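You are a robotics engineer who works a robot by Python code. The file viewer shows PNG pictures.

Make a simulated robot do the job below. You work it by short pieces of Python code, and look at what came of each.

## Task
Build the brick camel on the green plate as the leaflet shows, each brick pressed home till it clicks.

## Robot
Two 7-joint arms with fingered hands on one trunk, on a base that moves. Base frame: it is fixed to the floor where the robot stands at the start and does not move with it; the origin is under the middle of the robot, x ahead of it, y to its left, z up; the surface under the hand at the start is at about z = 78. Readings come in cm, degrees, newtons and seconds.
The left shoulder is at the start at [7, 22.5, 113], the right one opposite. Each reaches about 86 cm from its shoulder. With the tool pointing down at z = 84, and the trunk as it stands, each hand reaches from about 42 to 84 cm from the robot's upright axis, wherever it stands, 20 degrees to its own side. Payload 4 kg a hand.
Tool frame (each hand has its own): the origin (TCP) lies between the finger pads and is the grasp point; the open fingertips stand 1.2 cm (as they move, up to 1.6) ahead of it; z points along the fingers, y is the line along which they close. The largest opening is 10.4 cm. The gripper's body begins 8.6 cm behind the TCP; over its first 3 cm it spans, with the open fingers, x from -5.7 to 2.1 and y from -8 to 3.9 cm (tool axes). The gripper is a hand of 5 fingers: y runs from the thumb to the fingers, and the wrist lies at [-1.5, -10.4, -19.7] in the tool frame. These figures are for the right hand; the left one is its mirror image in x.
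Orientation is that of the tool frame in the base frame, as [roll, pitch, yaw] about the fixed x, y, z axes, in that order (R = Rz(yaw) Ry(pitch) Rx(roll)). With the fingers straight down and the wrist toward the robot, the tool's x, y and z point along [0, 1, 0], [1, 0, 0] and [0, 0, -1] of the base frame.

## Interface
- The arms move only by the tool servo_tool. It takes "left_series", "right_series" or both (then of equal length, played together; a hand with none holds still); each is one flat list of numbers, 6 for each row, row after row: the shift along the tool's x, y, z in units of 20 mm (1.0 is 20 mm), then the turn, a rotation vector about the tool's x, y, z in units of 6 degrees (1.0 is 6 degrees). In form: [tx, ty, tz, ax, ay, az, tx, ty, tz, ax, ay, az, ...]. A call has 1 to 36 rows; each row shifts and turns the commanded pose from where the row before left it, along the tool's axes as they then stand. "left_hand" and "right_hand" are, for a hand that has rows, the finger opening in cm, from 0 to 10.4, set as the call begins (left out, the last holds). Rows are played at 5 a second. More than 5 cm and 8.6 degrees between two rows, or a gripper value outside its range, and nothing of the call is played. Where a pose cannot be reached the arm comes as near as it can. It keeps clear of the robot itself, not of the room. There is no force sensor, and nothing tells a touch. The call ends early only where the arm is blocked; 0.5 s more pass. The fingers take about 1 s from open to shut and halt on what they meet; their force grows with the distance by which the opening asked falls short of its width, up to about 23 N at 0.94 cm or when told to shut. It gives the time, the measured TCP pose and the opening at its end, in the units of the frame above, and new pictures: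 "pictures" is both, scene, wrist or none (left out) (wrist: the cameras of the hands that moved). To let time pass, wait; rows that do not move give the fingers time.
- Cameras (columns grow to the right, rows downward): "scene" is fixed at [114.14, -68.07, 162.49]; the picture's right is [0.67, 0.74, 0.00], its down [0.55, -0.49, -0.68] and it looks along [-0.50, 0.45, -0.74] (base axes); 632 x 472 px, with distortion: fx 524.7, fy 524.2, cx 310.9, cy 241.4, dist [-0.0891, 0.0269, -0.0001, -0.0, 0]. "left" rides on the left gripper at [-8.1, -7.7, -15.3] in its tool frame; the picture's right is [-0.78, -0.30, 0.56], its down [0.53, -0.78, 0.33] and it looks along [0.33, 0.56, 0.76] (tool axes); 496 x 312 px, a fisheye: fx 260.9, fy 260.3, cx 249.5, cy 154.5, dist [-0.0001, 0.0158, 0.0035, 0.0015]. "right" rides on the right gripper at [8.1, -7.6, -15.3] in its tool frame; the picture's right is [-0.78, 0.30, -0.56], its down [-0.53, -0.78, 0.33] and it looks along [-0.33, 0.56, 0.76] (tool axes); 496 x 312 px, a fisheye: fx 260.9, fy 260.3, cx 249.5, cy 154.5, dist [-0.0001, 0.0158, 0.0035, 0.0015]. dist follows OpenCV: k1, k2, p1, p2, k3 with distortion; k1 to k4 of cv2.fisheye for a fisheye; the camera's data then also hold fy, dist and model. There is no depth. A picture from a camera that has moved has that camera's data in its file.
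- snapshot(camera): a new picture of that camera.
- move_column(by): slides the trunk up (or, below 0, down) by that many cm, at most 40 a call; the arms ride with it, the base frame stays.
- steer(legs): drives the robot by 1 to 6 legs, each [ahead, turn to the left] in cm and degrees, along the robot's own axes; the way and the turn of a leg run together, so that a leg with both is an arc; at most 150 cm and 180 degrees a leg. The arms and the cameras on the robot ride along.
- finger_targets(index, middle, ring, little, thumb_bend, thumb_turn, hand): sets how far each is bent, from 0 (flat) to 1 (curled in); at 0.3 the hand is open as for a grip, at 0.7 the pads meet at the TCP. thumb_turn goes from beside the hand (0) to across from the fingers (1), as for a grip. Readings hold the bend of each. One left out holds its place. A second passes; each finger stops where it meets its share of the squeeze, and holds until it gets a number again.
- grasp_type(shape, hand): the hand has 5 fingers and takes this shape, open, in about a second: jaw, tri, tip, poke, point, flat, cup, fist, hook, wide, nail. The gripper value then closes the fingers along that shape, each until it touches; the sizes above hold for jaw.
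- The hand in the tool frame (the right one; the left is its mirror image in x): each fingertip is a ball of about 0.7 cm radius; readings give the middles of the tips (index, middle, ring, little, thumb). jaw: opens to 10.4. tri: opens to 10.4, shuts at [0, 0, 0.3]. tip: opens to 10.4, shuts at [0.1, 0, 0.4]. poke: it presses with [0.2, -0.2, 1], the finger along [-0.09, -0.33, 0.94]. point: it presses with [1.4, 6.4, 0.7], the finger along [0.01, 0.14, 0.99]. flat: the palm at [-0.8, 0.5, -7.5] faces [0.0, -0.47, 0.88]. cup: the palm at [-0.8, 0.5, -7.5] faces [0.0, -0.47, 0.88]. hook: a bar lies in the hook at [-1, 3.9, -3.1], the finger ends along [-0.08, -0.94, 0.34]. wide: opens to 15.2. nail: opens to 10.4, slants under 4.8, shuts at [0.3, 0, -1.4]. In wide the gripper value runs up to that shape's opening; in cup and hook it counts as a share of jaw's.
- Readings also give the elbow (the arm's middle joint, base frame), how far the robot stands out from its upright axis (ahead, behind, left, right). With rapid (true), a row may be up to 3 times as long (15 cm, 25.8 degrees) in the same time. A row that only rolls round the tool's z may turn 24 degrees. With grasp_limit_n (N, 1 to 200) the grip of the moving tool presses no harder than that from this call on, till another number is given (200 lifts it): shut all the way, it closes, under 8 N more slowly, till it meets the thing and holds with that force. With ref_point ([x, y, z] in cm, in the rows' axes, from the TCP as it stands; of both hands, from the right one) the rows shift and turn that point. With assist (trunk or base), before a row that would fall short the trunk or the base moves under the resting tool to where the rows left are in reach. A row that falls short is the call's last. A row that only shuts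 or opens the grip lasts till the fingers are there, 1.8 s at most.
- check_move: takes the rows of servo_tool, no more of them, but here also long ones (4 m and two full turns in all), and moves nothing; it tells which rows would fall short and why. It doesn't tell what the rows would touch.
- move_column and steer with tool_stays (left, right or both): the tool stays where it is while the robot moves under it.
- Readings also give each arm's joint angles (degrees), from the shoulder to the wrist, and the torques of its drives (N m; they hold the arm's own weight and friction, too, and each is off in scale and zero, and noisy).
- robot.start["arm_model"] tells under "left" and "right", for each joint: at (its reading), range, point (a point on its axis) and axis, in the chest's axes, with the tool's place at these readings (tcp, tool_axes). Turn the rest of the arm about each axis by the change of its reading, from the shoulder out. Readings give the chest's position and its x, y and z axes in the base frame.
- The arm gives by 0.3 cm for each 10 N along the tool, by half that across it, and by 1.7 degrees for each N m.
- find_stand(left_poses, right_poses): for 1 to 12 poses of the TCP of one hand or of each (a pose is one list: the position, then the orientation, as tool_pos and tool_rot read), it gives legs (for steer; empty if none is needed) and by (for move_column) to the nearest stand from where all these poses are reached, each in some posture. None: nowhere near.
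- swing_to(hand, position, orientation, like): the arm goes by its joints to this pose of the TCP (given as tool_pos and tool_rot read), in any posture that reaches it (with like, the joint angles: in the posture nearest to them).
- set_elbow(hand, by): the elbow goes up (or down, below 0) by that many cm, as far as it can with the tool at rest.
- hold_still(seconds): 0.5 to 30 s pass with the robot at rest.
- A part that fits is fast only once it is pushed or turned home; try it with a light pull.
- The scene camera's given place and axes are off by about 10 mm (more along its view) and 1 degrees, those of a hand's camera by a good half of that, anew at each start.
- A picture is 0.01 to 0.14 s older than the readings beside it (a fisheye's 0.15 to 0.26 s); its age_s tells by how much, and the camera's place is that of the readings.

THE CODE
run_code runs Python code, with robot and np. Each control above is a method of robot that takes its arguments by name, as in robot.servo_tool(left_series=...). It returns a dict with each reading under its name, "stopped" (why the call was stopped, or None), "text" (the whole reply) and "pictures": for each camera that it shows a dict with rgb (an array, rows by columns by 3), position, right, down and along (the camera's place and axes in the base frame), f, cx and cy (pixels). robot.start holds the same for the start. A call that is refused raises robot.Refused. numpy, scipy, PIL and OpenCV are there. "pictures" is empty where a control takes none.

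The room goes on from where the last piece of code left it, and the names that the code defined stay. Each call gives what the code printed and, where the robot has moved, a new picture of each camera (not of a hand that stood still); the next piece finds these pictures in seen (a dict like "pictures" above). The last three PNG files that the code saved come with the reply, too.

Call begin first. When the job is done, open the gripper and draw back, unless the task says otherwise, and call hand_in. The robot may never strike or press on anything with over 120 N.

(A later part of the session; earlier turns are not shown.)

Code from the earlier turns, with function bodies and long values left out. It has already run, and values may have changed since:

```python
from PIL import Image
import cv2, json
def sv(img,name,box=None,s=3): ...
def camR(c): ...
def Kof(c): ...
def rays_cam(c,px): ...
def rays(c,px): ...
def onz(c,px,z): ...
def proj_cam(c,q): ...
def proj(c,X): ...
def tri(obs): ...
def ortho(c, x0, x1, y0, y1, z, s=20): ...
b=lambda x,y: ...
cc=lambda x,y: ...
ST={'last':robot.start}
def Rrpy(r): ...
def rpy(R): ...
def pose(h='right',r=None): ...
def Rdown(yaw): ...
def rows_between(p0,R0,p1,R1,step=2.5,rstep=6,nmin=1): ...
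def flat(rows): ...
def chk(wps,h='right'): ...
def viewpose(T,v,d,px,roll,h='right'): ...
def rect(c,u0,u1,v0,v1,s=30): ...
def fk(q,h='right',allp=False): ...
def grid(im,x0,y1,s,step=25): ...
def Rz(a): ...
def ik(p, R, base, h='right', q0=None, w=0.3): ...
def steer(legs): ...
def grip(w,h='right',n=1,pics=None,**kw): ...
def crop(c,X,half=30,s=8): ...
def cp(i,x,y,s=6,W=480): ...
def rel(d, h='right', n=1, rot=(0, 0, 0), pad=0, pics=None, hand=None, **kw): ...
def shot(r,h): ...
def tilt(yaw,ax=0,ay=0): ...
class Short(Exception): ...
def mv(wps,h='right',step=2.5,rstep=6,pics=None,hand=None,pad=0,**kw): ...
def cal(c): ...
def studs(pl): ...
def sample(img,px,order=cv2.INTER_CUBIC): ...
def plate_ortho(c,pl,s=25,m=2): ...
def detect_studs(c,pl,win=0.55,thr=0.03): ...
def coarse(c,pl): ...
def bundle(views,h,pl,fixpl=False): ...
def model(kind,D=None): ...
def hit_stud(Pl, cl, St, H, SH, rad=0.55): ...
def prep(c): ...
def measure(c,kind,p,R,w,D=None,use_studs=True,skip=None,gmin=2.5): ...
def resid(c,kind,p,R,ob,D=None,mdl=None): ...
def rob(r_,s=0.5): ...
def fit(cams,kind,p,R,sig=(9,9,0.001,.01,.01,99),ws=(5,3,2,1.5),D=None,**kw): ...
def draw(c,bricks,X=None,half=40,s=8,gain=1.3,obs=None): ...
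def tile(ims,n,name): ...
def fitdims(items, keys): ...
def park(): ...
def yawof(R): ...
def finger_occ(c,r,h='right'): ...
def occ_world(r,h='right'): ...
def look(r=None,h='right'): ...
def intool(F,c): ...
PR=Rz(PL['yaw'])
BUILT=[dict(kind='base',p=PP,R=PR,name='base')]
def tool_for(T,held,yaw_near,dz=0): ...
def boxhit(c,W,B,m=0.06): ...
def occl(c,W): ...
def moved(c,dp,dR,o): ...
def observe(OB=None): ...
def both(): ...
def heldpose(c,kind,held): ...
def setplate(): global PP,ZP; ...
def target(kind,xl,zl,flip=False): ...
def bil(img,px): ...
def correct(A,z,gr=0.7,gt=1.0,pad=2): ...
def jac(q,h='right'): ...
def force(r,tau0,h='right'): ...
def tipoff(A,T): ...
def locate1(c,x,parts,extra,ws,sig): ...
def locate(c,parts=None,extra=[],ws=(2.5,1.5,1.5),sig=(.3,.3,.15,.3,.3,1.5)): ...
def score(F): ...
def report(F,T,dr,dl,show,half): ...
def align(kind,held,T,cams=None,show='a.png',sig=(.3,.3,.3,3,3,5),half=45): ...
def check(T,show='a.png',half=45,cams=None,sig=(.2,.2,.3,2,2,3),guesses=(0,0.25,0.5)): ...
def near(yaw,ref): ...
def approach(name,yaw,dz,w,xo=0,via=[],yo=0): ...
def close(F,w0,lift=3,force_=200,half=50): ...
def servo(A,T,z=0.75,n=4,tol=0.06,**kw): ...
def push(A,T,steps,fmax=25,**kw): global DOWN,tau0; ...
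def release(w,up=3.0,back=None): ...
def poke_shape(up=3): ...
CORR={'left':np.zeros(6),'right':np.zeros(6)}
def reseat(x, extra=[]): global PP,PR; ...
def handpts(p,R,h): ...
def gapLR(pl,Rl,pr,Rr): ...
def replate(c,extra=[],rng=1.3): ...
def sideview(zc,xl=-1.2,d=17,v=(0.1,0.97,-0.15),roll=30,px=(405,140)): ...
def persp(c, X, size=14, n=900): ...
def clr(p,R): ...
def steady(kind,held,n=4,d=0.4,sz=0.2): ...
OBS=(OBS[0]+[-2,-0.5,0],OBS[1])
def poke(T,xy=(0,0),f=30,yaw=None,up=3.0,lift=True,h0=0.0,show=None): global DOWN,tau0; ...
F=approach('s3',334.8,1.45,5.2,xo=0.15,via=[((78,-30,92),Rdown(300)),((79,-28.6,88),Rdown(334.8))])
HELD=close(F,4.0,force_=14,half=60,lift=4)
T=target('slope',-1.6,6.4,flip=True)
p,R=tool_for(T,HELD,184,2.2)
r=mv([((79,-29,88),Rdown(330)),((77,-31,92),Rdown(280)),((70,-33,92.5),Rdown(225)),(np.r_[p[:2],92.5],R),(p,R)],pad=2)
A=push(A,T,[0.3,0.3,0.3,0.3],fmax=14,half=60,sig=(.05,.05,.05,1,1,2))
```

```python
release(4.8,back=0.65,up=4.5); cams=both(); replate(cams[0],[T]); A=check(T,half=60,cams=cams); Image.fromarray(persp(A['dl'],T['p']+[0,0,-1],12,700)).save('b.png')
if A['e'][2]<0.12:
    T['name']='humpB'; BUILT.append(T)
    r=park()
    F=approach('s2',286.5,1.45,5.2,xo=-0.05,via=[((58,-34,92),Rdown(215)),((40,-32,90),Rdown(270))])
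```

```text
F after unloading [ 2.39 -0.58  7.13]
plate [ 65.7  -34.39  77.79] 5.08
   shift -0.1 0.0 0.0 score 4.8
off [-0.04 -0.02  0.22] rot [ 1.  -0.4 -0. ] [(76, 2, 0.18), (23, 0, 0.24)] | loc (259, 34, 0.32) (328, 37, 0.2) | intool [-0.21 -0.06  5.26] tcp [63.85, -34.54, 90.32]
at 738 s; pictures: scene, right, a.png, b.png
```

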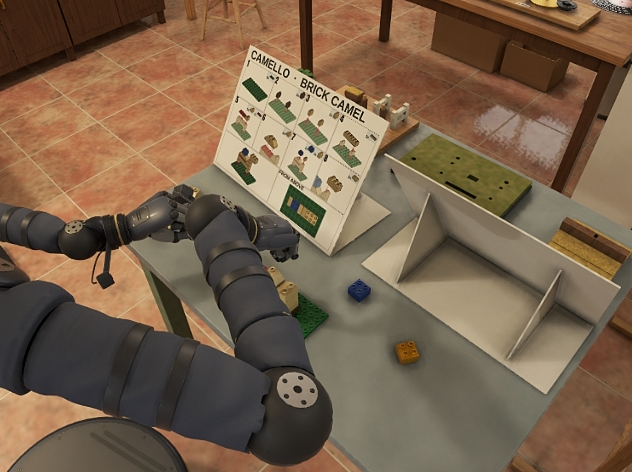

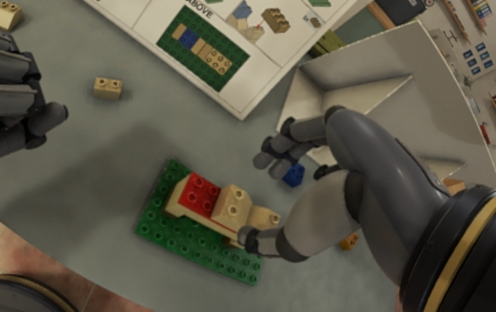

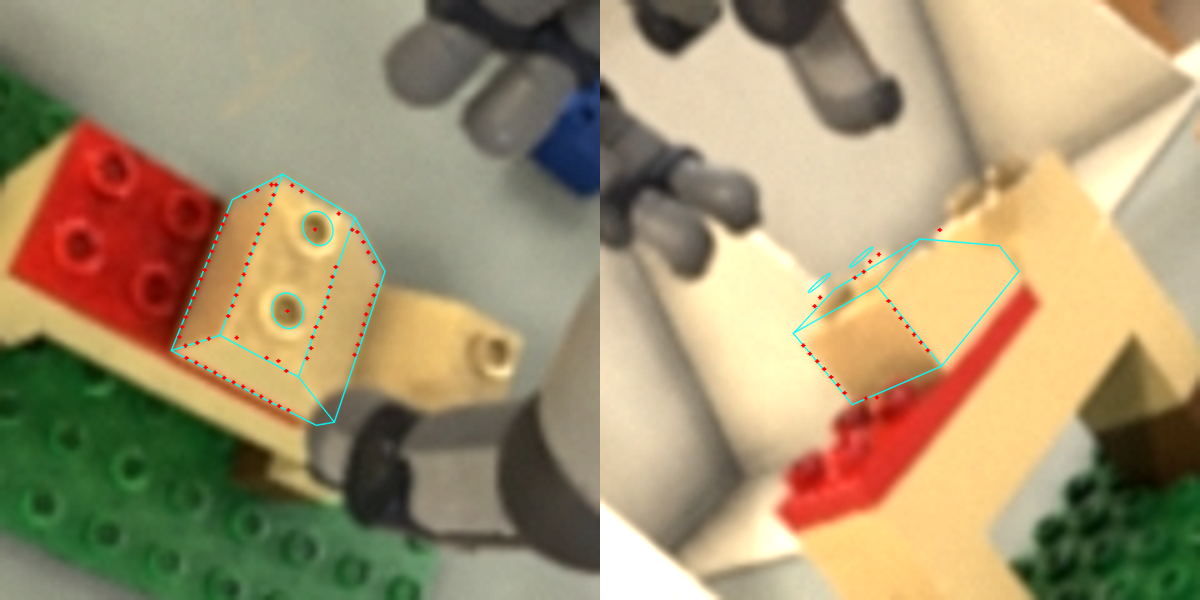

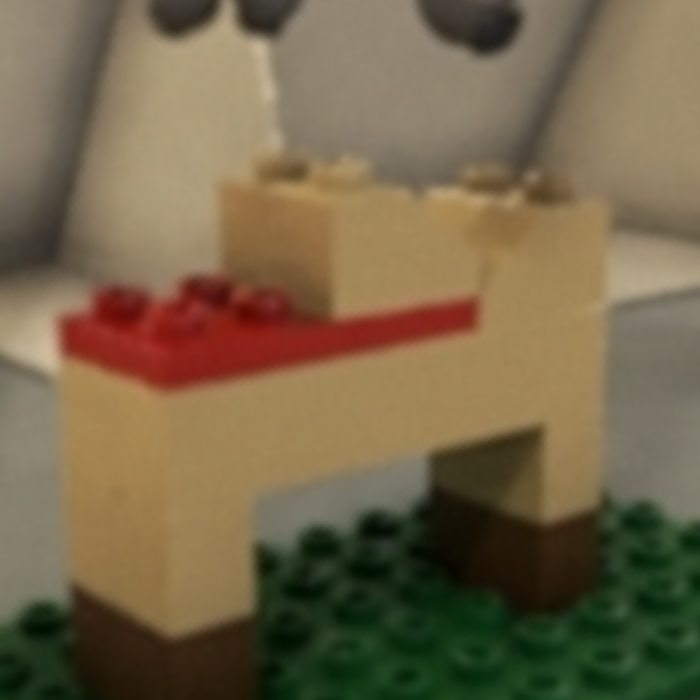

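```python
def persp_ov(c,X,bricks,size=12,n=800):
    im=persp(c,X,size,n).copy(); z=X-c['position']; L=np.linalg.norm(z); z=z/L; x=np.cross(z,[0,0,1.]); x/=np.linalg.norm(x); y=np.cross(z,x)
    def pj(W):
        d=W-c['position']; d=d/(d@z)[:,None]*L; return np.round((np.c_[d@x,d@y]/size+0.5)*(n-1)*16).astype(np.int32)
    for B in bricks:
        Vx,Ed,St,H=model(B['kind']); cl=B['R'].T@(c['position']-B['p'])
        for i,j,n1,n2 in Ed:
            v=cl-(Vx[i]+Vx[j])/2
            if max(n1@v,n2@v)>0: cv2.polylines(im,[pj(np.array([Vx[i],Vx[j]])@B['R'].T+B['p'])],False,(0,255,255),1,cv2.LINE_AA,4)
    return im
tile([persp_ov(A['dl'],T['p'],[T,BUILT[-1],BUILT[-2]],9,750),persp(A['dl'],T['p'],9,750)],2,'a.png')
A=check(T,half=60,cams=cams,guesses=(0,),show=None)
```

```text
off [ 0.   -0.03  0.  ] rot [-1.2  0.3 -0.7] [(52, 2, 0.16), (37, 0, 0.31)] | loc (259, 34, 0.32) (328, 37, 0.2) | intool [-0.26 -0.07  5.48] tcp [63.85, -34.54, 90.32]
at 738 s; pictures: a.png
```

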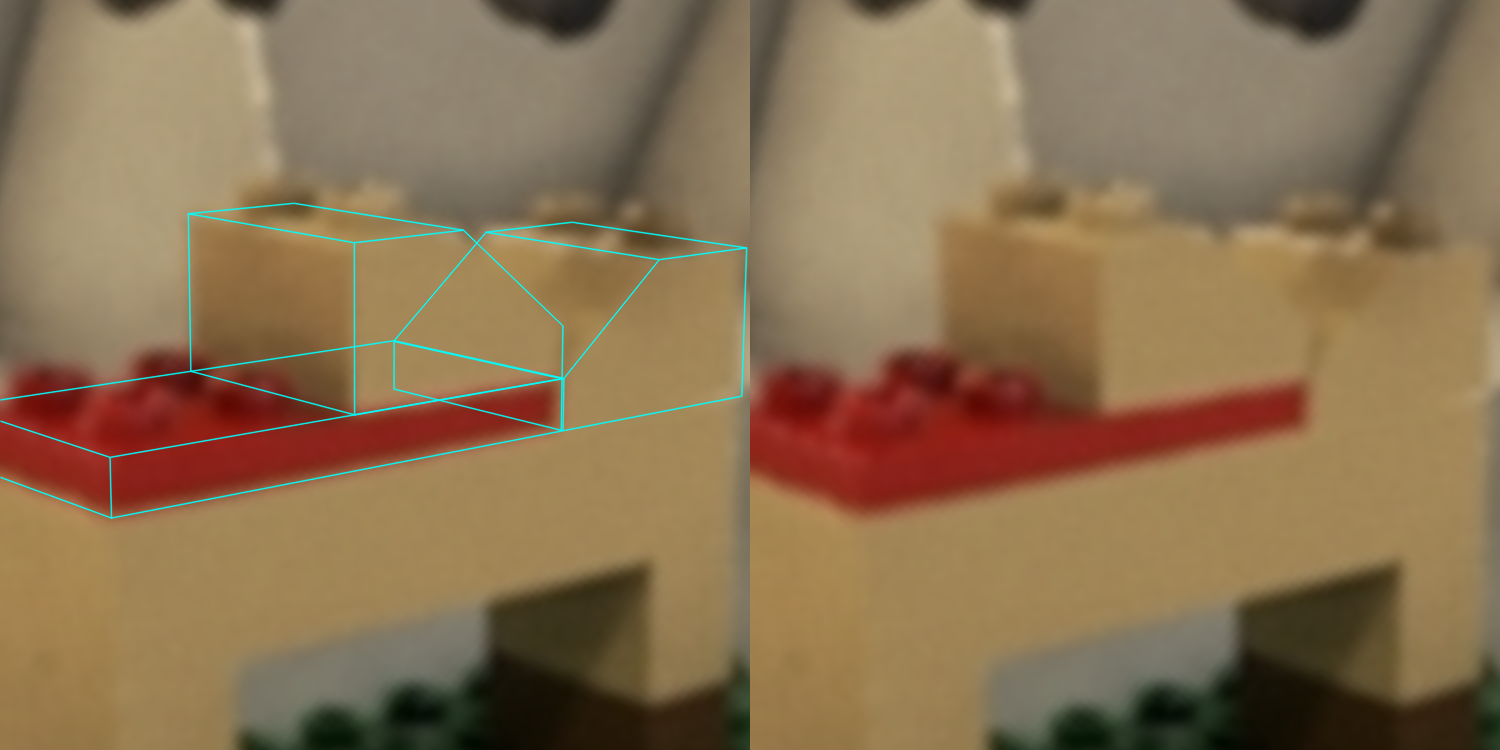

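```python
T['name']='humpB'; BUILT.append(T)
r=park()
F=approach('s2',286.5,1.45,5.2,xo=-0.05,via=[((58,-34,92),Rdown(215)),((40,-32,90),Rdown(270))])
```

```text
[ 27.41 -29.34  77.79] 106.6 [(82, 2, 0.26)] intool [ 0.51 -0.08  6.46]
[ 27.31 -29.4   77.79] 107.0 [(81, 2, 0.22)] intool [-0.06  0.13  3.93]
[ 27.28 -29.3   77.79] 106.3 [(103, 2, 0.17)] intool [0.05 0.03 1.45]
[64.0, -3.4, -61.5, 22.4, 90.3, -63.8, -77.0]
at 749 s; pictures: scene, right, left, a.png
```

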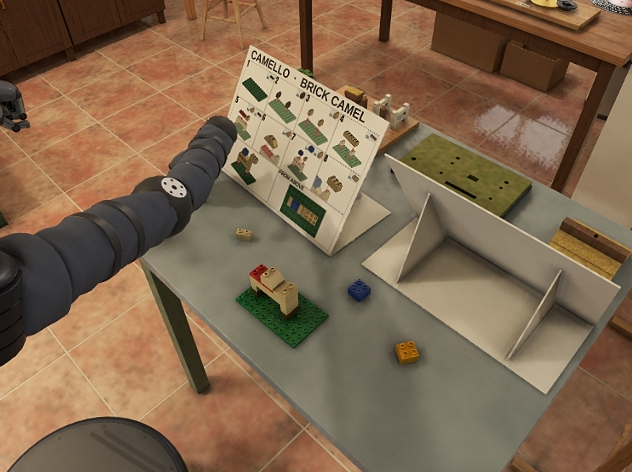

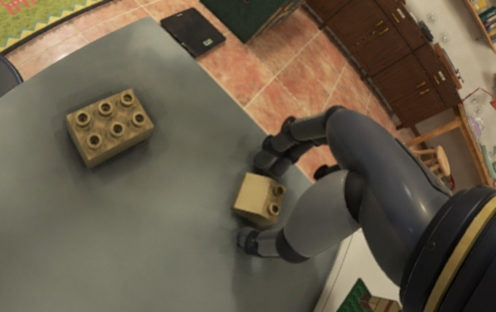

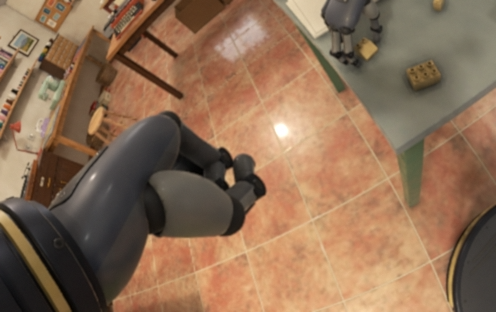

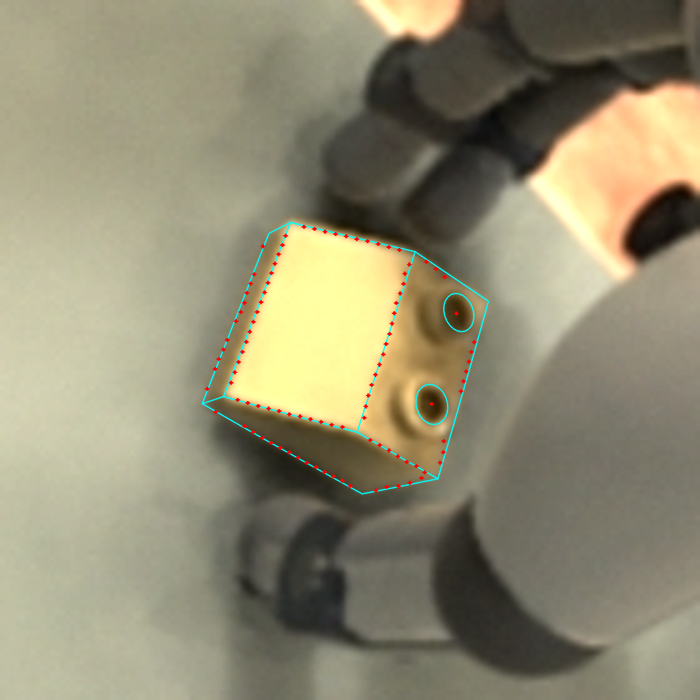

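```python
HELD=close(F,4.0,force_=14,half=60,lift=4); Image.open('a.png').save('b.png')
T=target('slope',-4.8,6.4)
T2=target('slope',-5.6,6.4)
p,R=tool_for(T2,HELD,184,3.0); print(p,rpy(R),gapLR(*OBS,p+[0,0,-3],R))
r=mv([((33,-31,89),Rdown(275)),((52,-35,91),Rdown(200)),(np.r_[p[:2],91],R),(p,R)],pad=2); print(r['right_joint angles'])
r=observe(); CORR['left']=np.array([-0.05,-0.1,-0.1,0.5,0.15,0.1])
T2=target('slope',-5.1,6.4)
A=align('slope',HELD,T2,half=60,sig=(.15,.15,.1,2,2,4))
A=servo(A,T2,z=1.6,n=1,half=60,sig=(.15,.15,.1,2,2,4))
A=servo(A,T2,z=0.75,half=60,tol=0.06,sig=(.15,.15,.1,2,2,4))
```

```text
2.76 [[0.79, 2.11, 0.36], [-0.87, 1.96, 0.3], [-2.59, -0.47, -6.51], [-3.71, -0.53, -7.02], [0.01, -2.12, 0.32]]
[(66, 2, 0.22)] [0.03 0.13 1.48] [ 179.9    0.2 -179.3]
2.67 [(73, 2, 0.11)] [0.04 0.12 1.51] [ 178.6    -0.54 -179.1 ]
[ 60.16 -35.03  89.34] [ 178.61    0.56 -174.04] 4.794954725418959
[50.4, 65.0, -70.3, 126.6, 29.6, -76.8, 78.4]
off [-0.33 -0.12  3.03] rot [-0.   0.3  0. ] [(75, 1, 0.26), (33, 0, 0.34)] | loc (271, 31, 0.32) (365, 37, 0.19) | intool [ 0.13 -0.01  1.31] tcp [60.31, -34.94, 89.26]
off [-0.06  0.04  1.65] rot [ 0.1 -0.   0.1] [(74, 1, 0.21), (36, 0, 0.22)] | loc (274, 29, 0.31) (356, 37, 0.2) | intool [ 0.12 -0.    1.33] tcp [60.61, -34.58, 87.86]
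off [0.01 0.07 0.77] rot [ 0.1 -0.3  0. ] [(77, 2, 0.25), (33, 0, 0.18)] | loc (277, 31, 0.3) (350, 38, 0.18) | intool [0.1  0.01 1.36] tcp [60.73, -34.71, 86.95]
off [0.   0.08 0.78] rot [ 0.2 -0.2 -0.1] [(77, 2, 0.24), (33, 0, 0.23)] | loc (290, 31, 0.31) (346, 38, 0.19) | intool [0.1  0.02 1.37] tcp [60.72, -34.71, 86.96]
off [-0.06  0.02  0.75] rot [ 0.  -0.   0.2] [(75, 1, 0.25), (34, 0, 0.26)] | loc (288, 30, 0.33) (345, 38, 0.18) | intool [0.1  0.02 1.36] tcp [60.59, -34.68, 86.92]
at 768 s; pictures: scene, right, left, b.png, a.png
```

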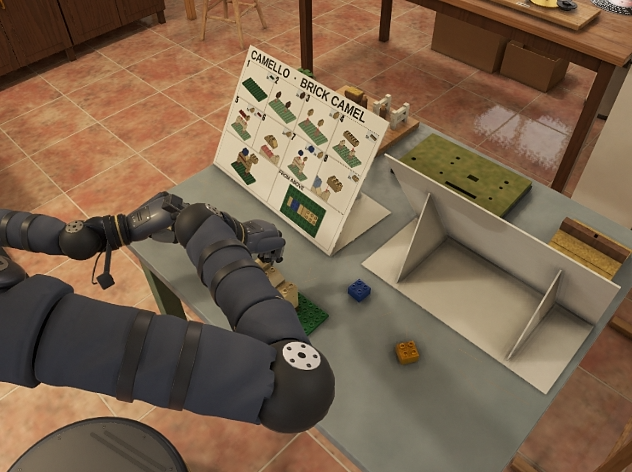

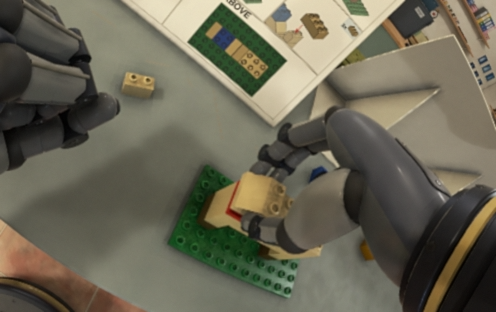

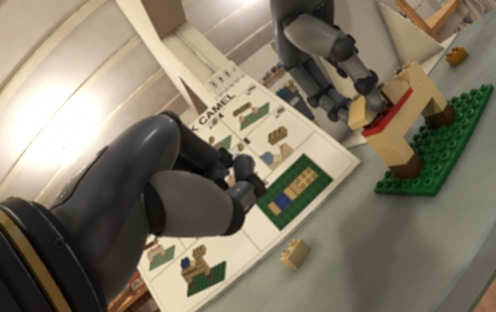

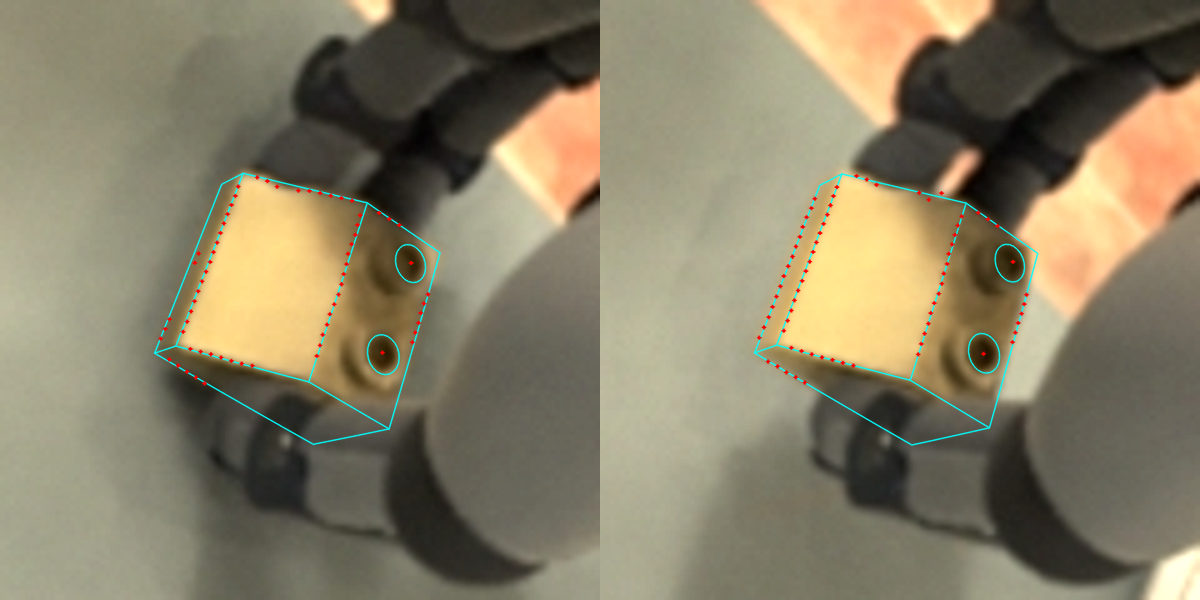

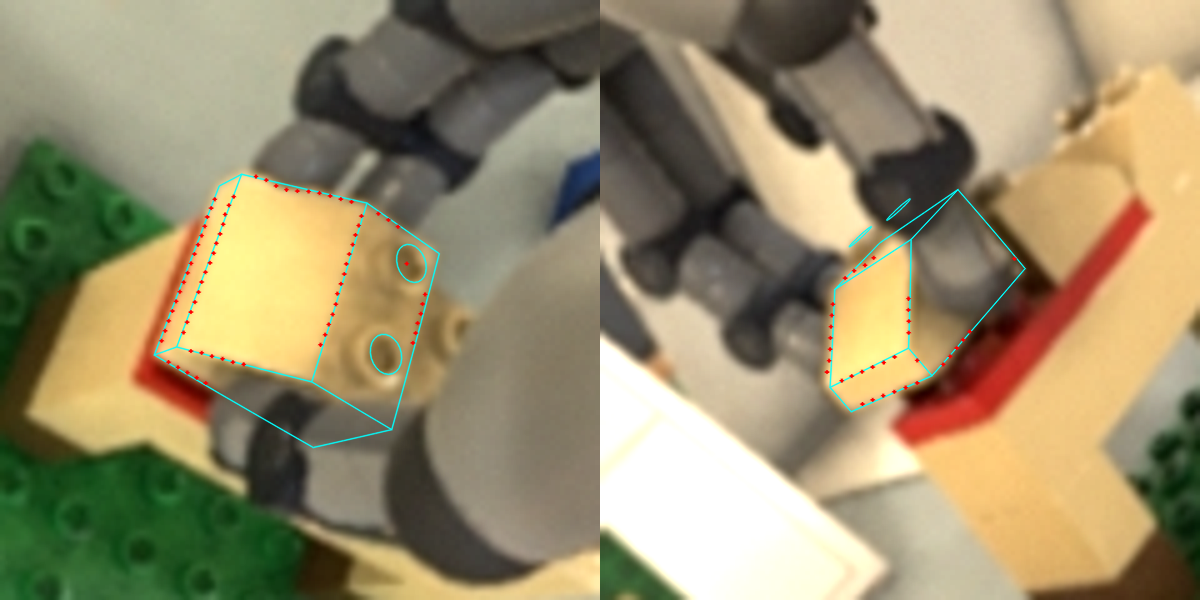

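```python
KW=dict(half=60,sig=(.08,.08,.06,1.5,1.5,3))
rel(PR@[0.33,-0.03,-0.05],n=3,pad=2); A=align('slope',A['held'],T,**KW)
if np.abs(A['e'][:2]).max()>0.05: A=servo(A,T,z=0.68,n=2,tol=0.05,**KW)
DOWN=0; tau0=np.array(ST['last']['right_joint torques'])
if np.abs(A['e'][:2]).max()<0.07: A=push(A,T,[0.3,0.3,0.3,0.3,0.3,0.3],fmax=14,**KW)
Image.fromarray(persp(A['dl'],T['p'],9,700)).save('b.png')
```

```text
off [-0.   -0.03  0.6 ] rot [-0.   0.2  0.4] [(73, 1, 0.22), (35, 0, 0.15)] | loc (285, 31, 0.31) (349, 38, 0.19) | intool [0.1  0.03 1.38] tcp [60.98, -34.71, 86.86]
off [-0.03 -0.09  0.39] rot [0.1 0.3 0. ] [(77, 2, 0.19), (37, 0, 0.09)] | loc (275, 32, 0.32) (343, 38, 0.19) | intool [0.09 0.03 1.37] tcp [61.04, -34.92, 86.75]
    down 0.3 F [ 0.88 -0.45  2.65]
off [-0.03 -0.08  0.38] rot [-0.6  0.1 -0.5] [(70, 1, 0.17), (33, 0, 0.21)] | loc (255, 32, 0.28) (347, 38, 0.2) | intool [0.09 0.02 1.35] tcp [60.85, -34.86, 86.57]
    down 0.6 F [ 2.33 -1.47  8.  ]
off [-0.03 -0.08  0.38] rot [-0.8  0.2 -0.5] [(72, 1, 0.18), (32, 0, 0.16)] | loc (280, 32, 0.34) (341, 38, 0.21) | intool [ 0.11 -0.02  1.28] tcp [60.86, -34.85, 86.53]
    down 0.9 F [ 1.28 -2.63 12.4 ]
off [-0.03 -0.06  0.38] rot [-0.6  0.7  0.5] [(73, 1, 0.22), (32, 0, 0.22)] | loc (285, 31, 0.31) (348, 38, 0.18) | intool [ 0.12 -0.02  1.2 ] tcp [60.92, -34.61, 86.42]
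    down 1.2 F [ 0.52 -2.83 16.73]
at 775 s; pictures: scene, right, a.png, b.png
```

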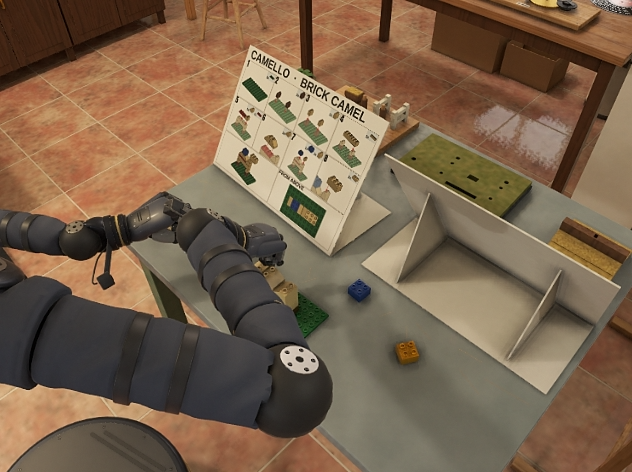

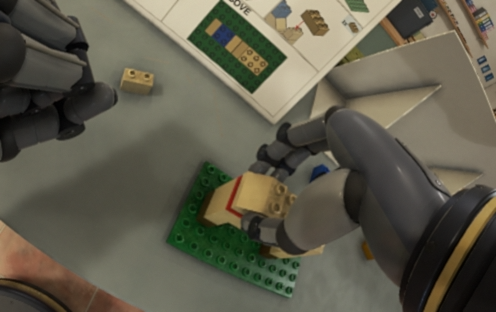

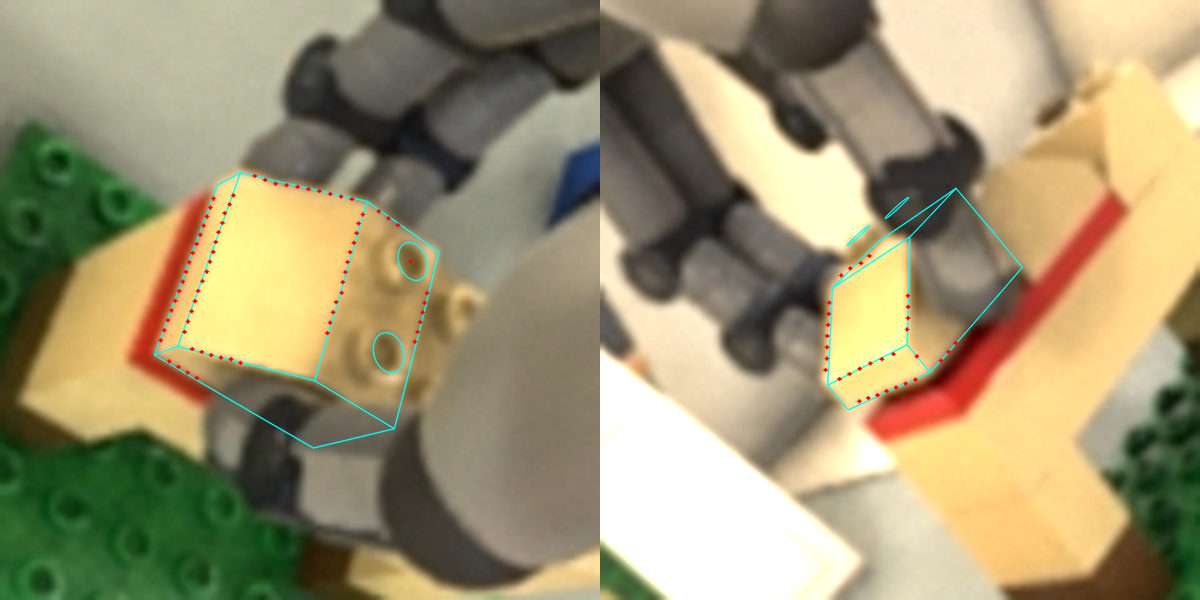

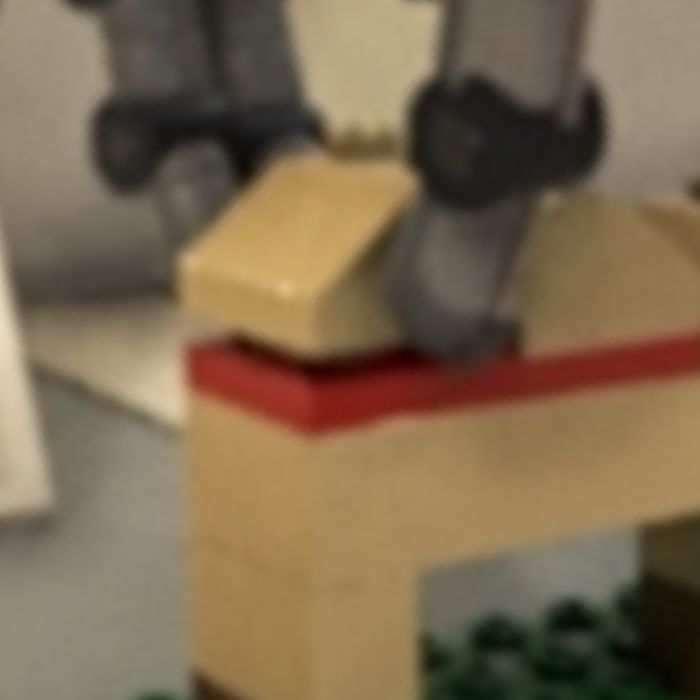

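```python
rel([0,0,0.95],n=4,pad=2); A=align('slope',A['held'],T,**KW); print(force(ST['last'],tau0),A['dl']['corr'])
rel([0,0,0.15],pad=2); A=align('slope',A['held'],T,**KW); print(force(ST['last'],tau0),A['dl']['corr'])
```

```text
off [0.05 0.01 0.38] rot [-0.2  0.2 -0.3] [(75, 1, 0.13), (34, 0, 0.11)] | loc (285, 31, 0.29) (350, 37, 0.2) | intool [ 0.08 -0.01  1.32] tcp [61.04, -34.59, 86.56]
[ 0.89 -0.7   1.5 ] [ 0.09  0.02 -0.19  0.6   0.06  0.17]
off [ 0.02 -0.08  0.55] rot [-0.3  0.5 -0.2] [(75, 1, 0.17), (34, 0, 0.13)] | loc (272, 31, 0.3) (347, 37, 0.19) | intool [ 0.08 -0.    1.34] tcp [61.01, -34.71, 86.73]
[ 0.55 -1.02  1.42] [ 0.12 -0.04 -0.16  0.59 -0.    0.15]
at 779 s; pictures: scene, a.png
```

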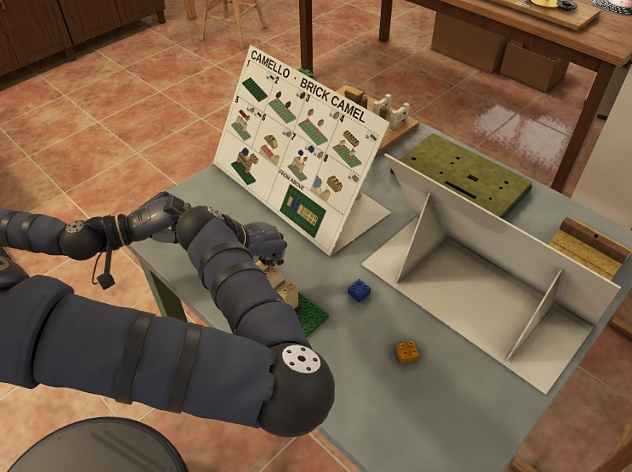

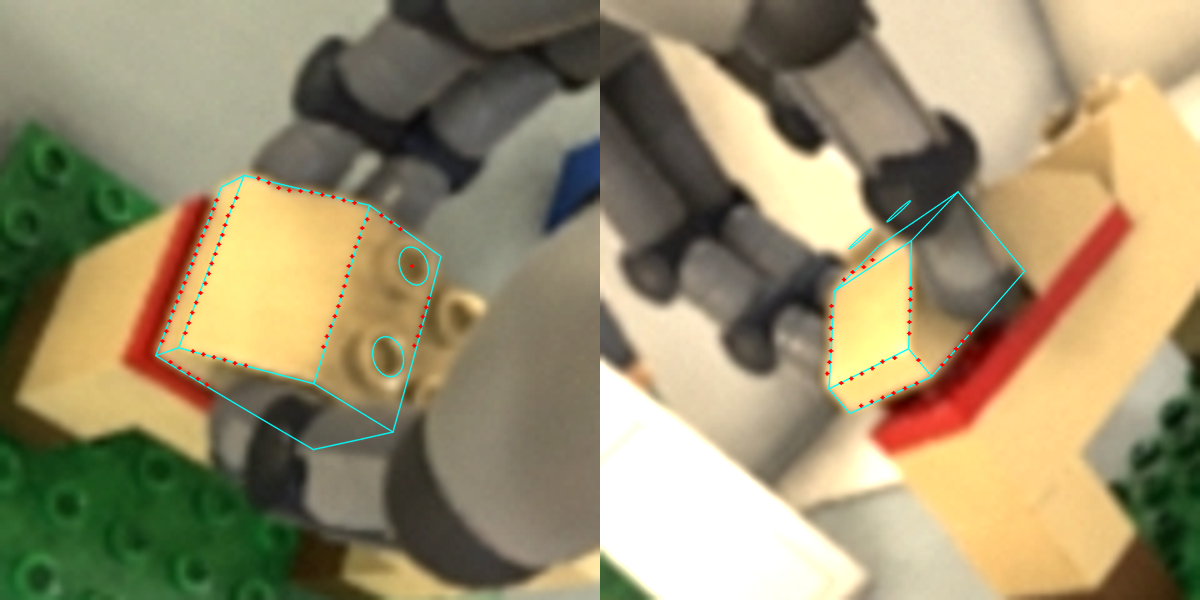

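```python
rel(PR@[0.0,0.09,-0.08],pad=2); A=align('slope',A['held'],T,**KW)
DOWN=0; tau0=np.array(ST['last']['right_joint torques'])
if np.abs(A['e'][:2]).max()<0.07: A=push(A,T,[0.15,0.2,0.25,0.3,0.3,0.3],fmax=14,**KW)
Image.fromarray(persp(A['dl'],T['p'],9,700)).save('b.png')
```

```text
off [0.04 0.09 0.52] rot [-0.2  0.7 -0.1] [(73, 2, 0.12), (32, 0, 0.12)] | loc (281, 31, 0.31) (350, 38, 0.19) | intool [0.08 0.01 1.35] tcp [60.96, -34.66, 86.67]
at 780 s; pictures: scene, a.png, b.png
```

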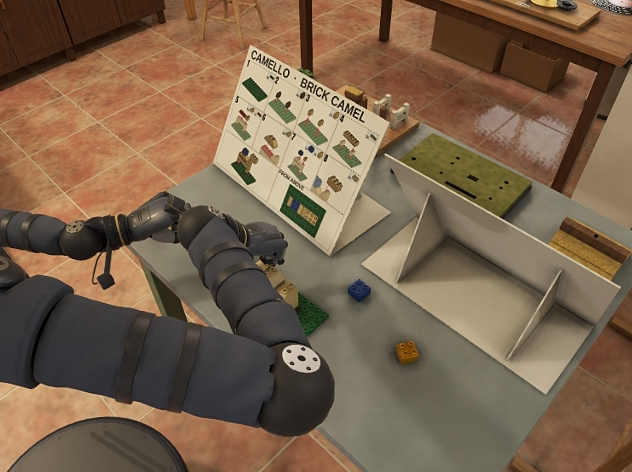

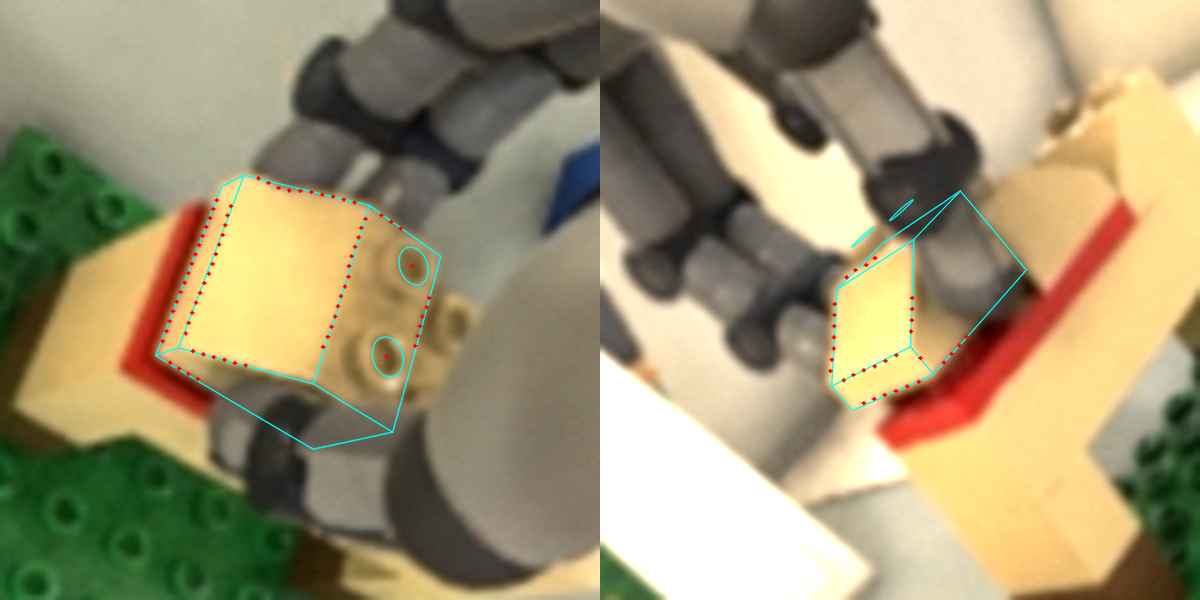

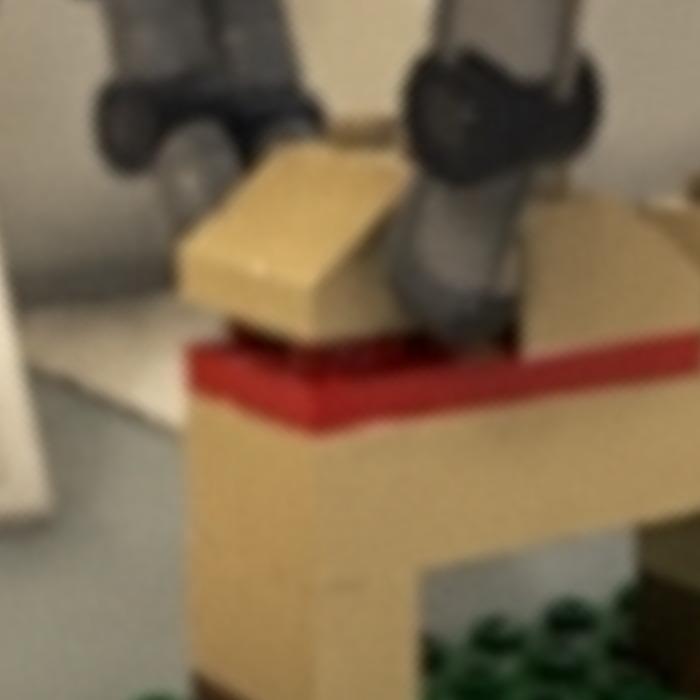

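```python
rel(PR@[0.0,-0.03,-0.12],pad=2); A=align('slope',A['held'],T,**KW)
DOWN=0.1
if np.abs(A['e'][:2]).max()<0.08: A=push(A,T,[0.15,0.25,0.3,0.3,0.3],fmax=14,**KW)
Image.fromarray(persp(A['dl'],T['p'],9,700)).save('b.png')
```

```text
off [-0.04  0.08  0.39] rot [-0.6  0.1 -0.4] [(73, 1, 0.16), (34, 0, 0.14)] | loc (280, 32, 0.32) (348, 37, 0.19) | intool [ 0.07 -0.    1.34] tcp [60.85, -34.65, 86.59]
off [-0.03  0.07  0.38] rot [-0.9 -0.2 -0.2] [(72, 1, 0.17), (34, 0, 0.25)] | loc (277, 31, 0.31) (354, 38, 0.21) | intool [0.06 0.   1.34] tcp [60.85, -34.65, 86.57]
    down 0.25 F [ 0.68 -1.12  3.61]
off [-0.06  0.07  0.39] rot [-0.8  0.1 -0. ] [(76, 1, 0.18), (34, 0, 0.17)] | loc (273, 32, 0.3) (346, 38, 0.18) | intool [ 0.05 -0.    1.29] tcp [60.91, -34.57, 86.54]
    down 0.5 F [ 0.21 -0.33  7.13]
off [-0.15  0.03  0.39] rot [-0.7 -0.1  0. ] [(76, 1, 0.16), (34, 0, 0.26)] | loc (273, 30, 0.28) (346, 39, 0.17) | intool [ 0.08 -0.03  1.2 ] tcp [60.91, -34.58, 86.52]
    down 0.8 F [-0.33  0.71  9.05]
off [-0.15  0.03  0.39] rot [-0.8 -0.3  0.1] [(77, 1, 0.19), (34, 0, 0.24)] | loc (277, 30, 0.28) (344, 36, 0.18) | intool [ 0.07 -0.04  1.13] tcp [60.89, -34.54, 86.53]
    down 1.1 F [ 0.46  0.45 14.29]
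at 785 s; pictures: scene, a.png, b.png
```

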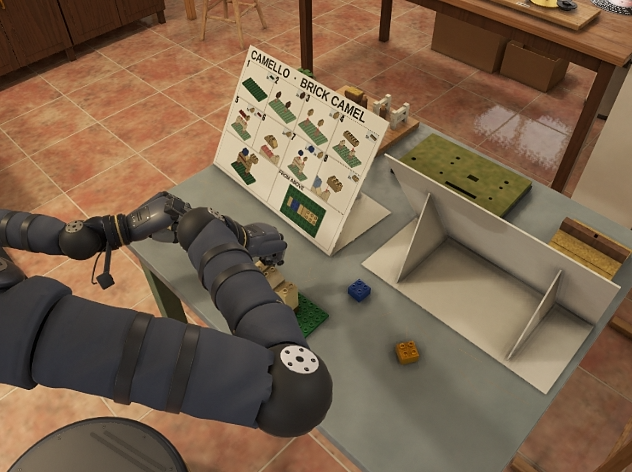

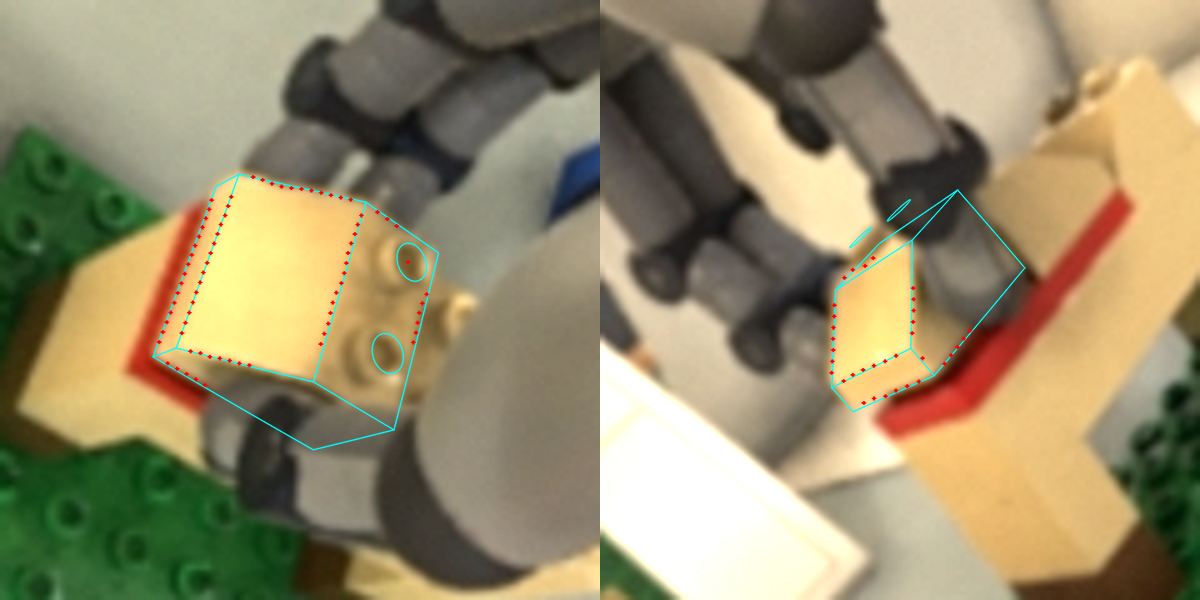

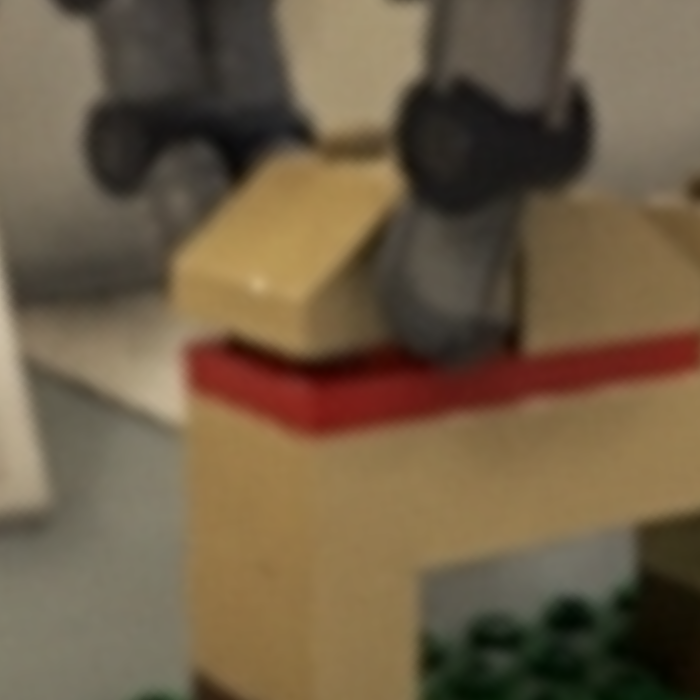

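```python
def creep(A,T,n=10,tol=0.04,zc=0.41,**kw):
    global tau0,DOWN
    for i in range(n):
        e=A['e']; ok=np.abs(e[:2]).max()<tol
        if ok and e[2]<zc: return A,True
        dz=-min(0.12,max(0.05,e[2]-0.38)) if ok else (0.5-e[2])*0.6
        d=np.array([-0.55*e[0]*(abs(e[0])>0.02),-0.55*e[1]*(abs(e[1])>0.02),dz])
        rel(PR@d,pad=2); A=align(T['kind'],A['held'],T,**kw)
    return A,False
rel([0,0,1.15],n=4,pad=2); A=align('slope',A['held'],T,**KW); print(force(ST['last'],tau0),A['dl']['corr'])
A,ok=creep(A,T,n=8,**KW); print(ok,force(ST['last'],tau0),A['dl']['corr'])
```

```text
off [-0.03  0.08  0.65] rot [-0.7  0.4  0.1] [(75, 1, 0.2), (34, 0, 0.14)] | loc (280, 32, 0.31) (348, 36, 0.19) | intool [ 0.06 -0.    1.31] tcp [60.93, -34.55, 86.85]
[-0.26  0.98 -0.73] [-0.11  0.12 -0.13  0.51  0.    0.02]
off [-0.09  0.03  0.51] rot [-0.6  0.6 -0. ] [(73, 1, 0.17), (32, 0, 0.19)] | loc (263, 31, 0.3) (350, 37, 0.18) | intool [0.06 0.01 1.33] tcp [60.81, -34.67, 86.53]
off [0.22 0.1  0.42] rot [-1.2  1.2 -0.4] [(66, 2, 0.11), (27, 0, 0.36)] | loc (307, 29, 0.41) (348, 37, 0.18) | intool [0.03 0.04 1.39] tcp [61.01, -34.72, 86.68]
off [-0.07 -0.09  0.62] rot [-0.7  0.6  0.1] [(74, 1, 0.18), (34, 0, 0.24)] | loc (263, 31, 0.29) (349, 39, 0.19) | intool [0.06 0.01 1.32] tcp [60.87, -34.78, 86.79]
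off [0.02 0.03 0.47] rot [-0.7  0.7  0.2] [(75, 1, 0.18), (33, 0, 0.21)] | loc (285, 32, 0.31) (348, 37, 0.21) | intool [0.06 0.01 1.33] tcp [61.02, -34.6, 86.63]
off [-0.12 -0.1   0.39] rot [-0.7  0.7  0.4] [(75, 1, 0.2), (35, 0, 0.2)] | loc (274, 30, 0.31) (348, 38, 0.2) | intool [ 0.09 -0.03  1.26] tcp [60.98, -34.66, 86.5]
off [-0.19 -0.1   0.46] rot [-1.   0.7 -1.2] [(77, 2, 0.14), (34, 0, 0.22)] | loc (279, 29, 0.29) (350, 39, 0.21) | intool [ 0.15 -0.07  1.23] tcp [60.92, -34.74, 86.7]
off [ 0.05 -0.03  0.45] rot [-0.5  0.6 -0.9] [(77, 2, 0.2), (33, 0, 0.12)] | loc (265, 31, 0.31) (350, 38, 0.21) | intool [ 0.11 -0.01  1.31] tcp [61.04, -34.78, 86.64]
off [0.03 0.06 0.41] rot [-0.4  1.7 -0.1] [(74, 1, 0.14), (34, 0, 0.12)] | loc (292, 32, 0.31) (346, 38, 0.2) | intool [0.09 0.02 1.36] tcp [61.09, -34.59, 86.54]
False [ 0.49 -0.7   1.26] [-0.08 -0.01 -0.07  0.64 -0.07  0.13]
at 796 s; pictures: scene, a.png
```

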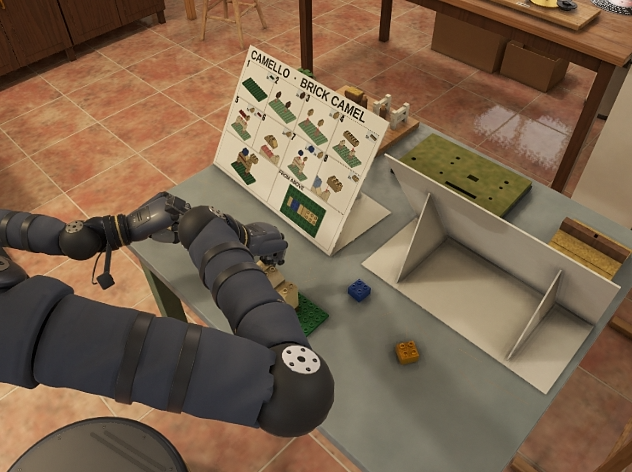

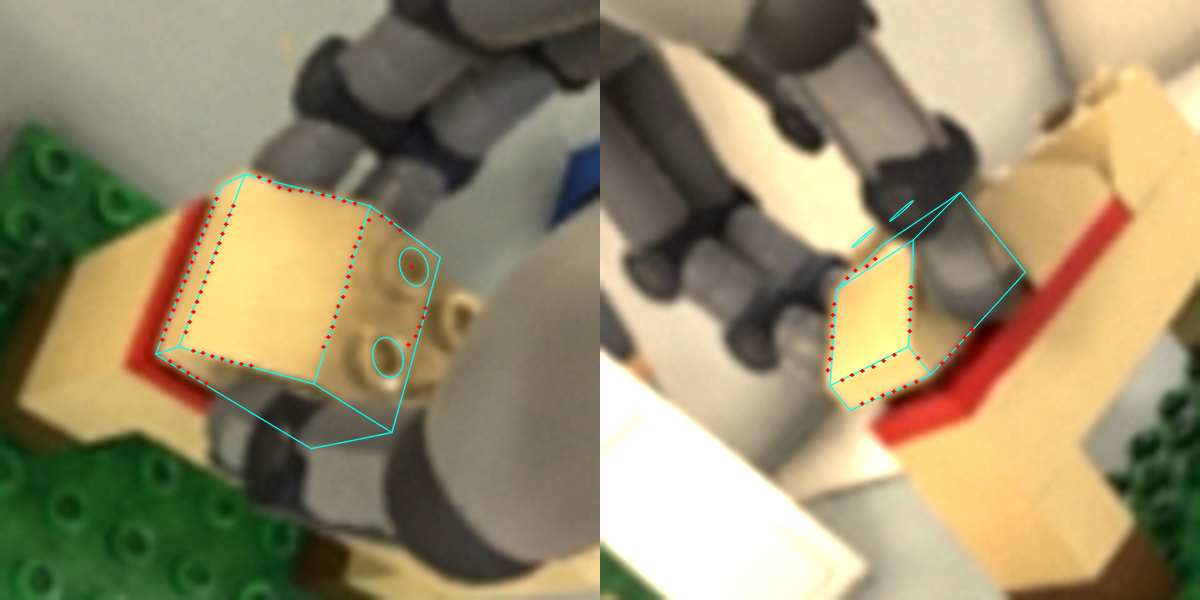

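```python
def wiggle(rad=0.12,dz=0.0,turns=1,n=8,h='right'):
    R=pose(h)[1]; pts=[np.zeros(3)]+[PR@[rad*np.cos(a),rad*np.sin(a),0]+[0,0,-dz*(k+1)/(n*turns+1)] for k,a in enumerate(np.arange(n*turns+1)*2*np.pi/n-np.pi/2)]+[np.array([0,0,-dz])]
    rows=[list(R.T@(b-a)/2)+[0,0,0] for a,b in zip(pts,pts[1:])]+[[0]*6]*2
    r=robot.servo_tool(**{h+'_series':flat(rows)}); ST['last']=r; return r
rel(PR@[0,-0.04,-0.15],pad=1); DOWN=0.15
r=wiggle(0.12,0.15); DOWN+=0.15; A=align('slope',A['held'],T,**KW); print(force(ST['last'],tau0),A['dl']['corr'])
A=push(A,T,[0.3,0.3,0.3],fmax=13,**KW)
Image.fromarray(persp(A['dl'],T['p'],9,700)).save('b.png')
```

```text
off [0.   0.01 0.31] rot [-0.4  0.8 -0.2] [(77, 2, 0.22), (36, 0, 0.21)] | loc (273, 30, 0.31) (345, 38, 0.19) | intool [ 0.12 -0.    1.26] tcp [61.06, -34.76, 86.49]
[-0.56 -0.84  2.82] [-0.11 -0.1  -0.15  0.42  0.17 -0.91]
off [0.01 0.03 0.27] rot [-0.6  0.8 -0.3] [(75, 1, 0.18), (34, 0, 0.17)] | loc (290, 31, 0.36) (345, 36, 0.19) | intool [ 0.13 -0.02  1.23] tcp [60.95, -34.56, 86.43]
    down 0.6 F [ 0.23 -0.41  6.49]
off [-0.1  -0.08  0.23] rot [-0.5  1.8 -0.9] [(76, 1, 0.16), (34, 0, 0.27)] | loc (288, 29, 0.31) (343, 38, 0.2) | intool [ 0.19 -0.1   1.09] tcp [61.07, -34.65, 86.27]
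    down 0.9 F [ 0.63 -2.03 10.61]
off [-0.03 -0.03  0.01] rot [-0.9  1.  -0.3] [(51, 1, 0.18), (24, 0, 0.16)] | loc (278, 31, 0.28) (336, 38, 0.19) | intool [ 0.14 -0.04  1.21] tcp [61.05, -34.64, 86.13]
    down 1.2 F [ 0.95 -0.88 10.47]
at 803 s; pictures: scene, right, a.png, b.png
```

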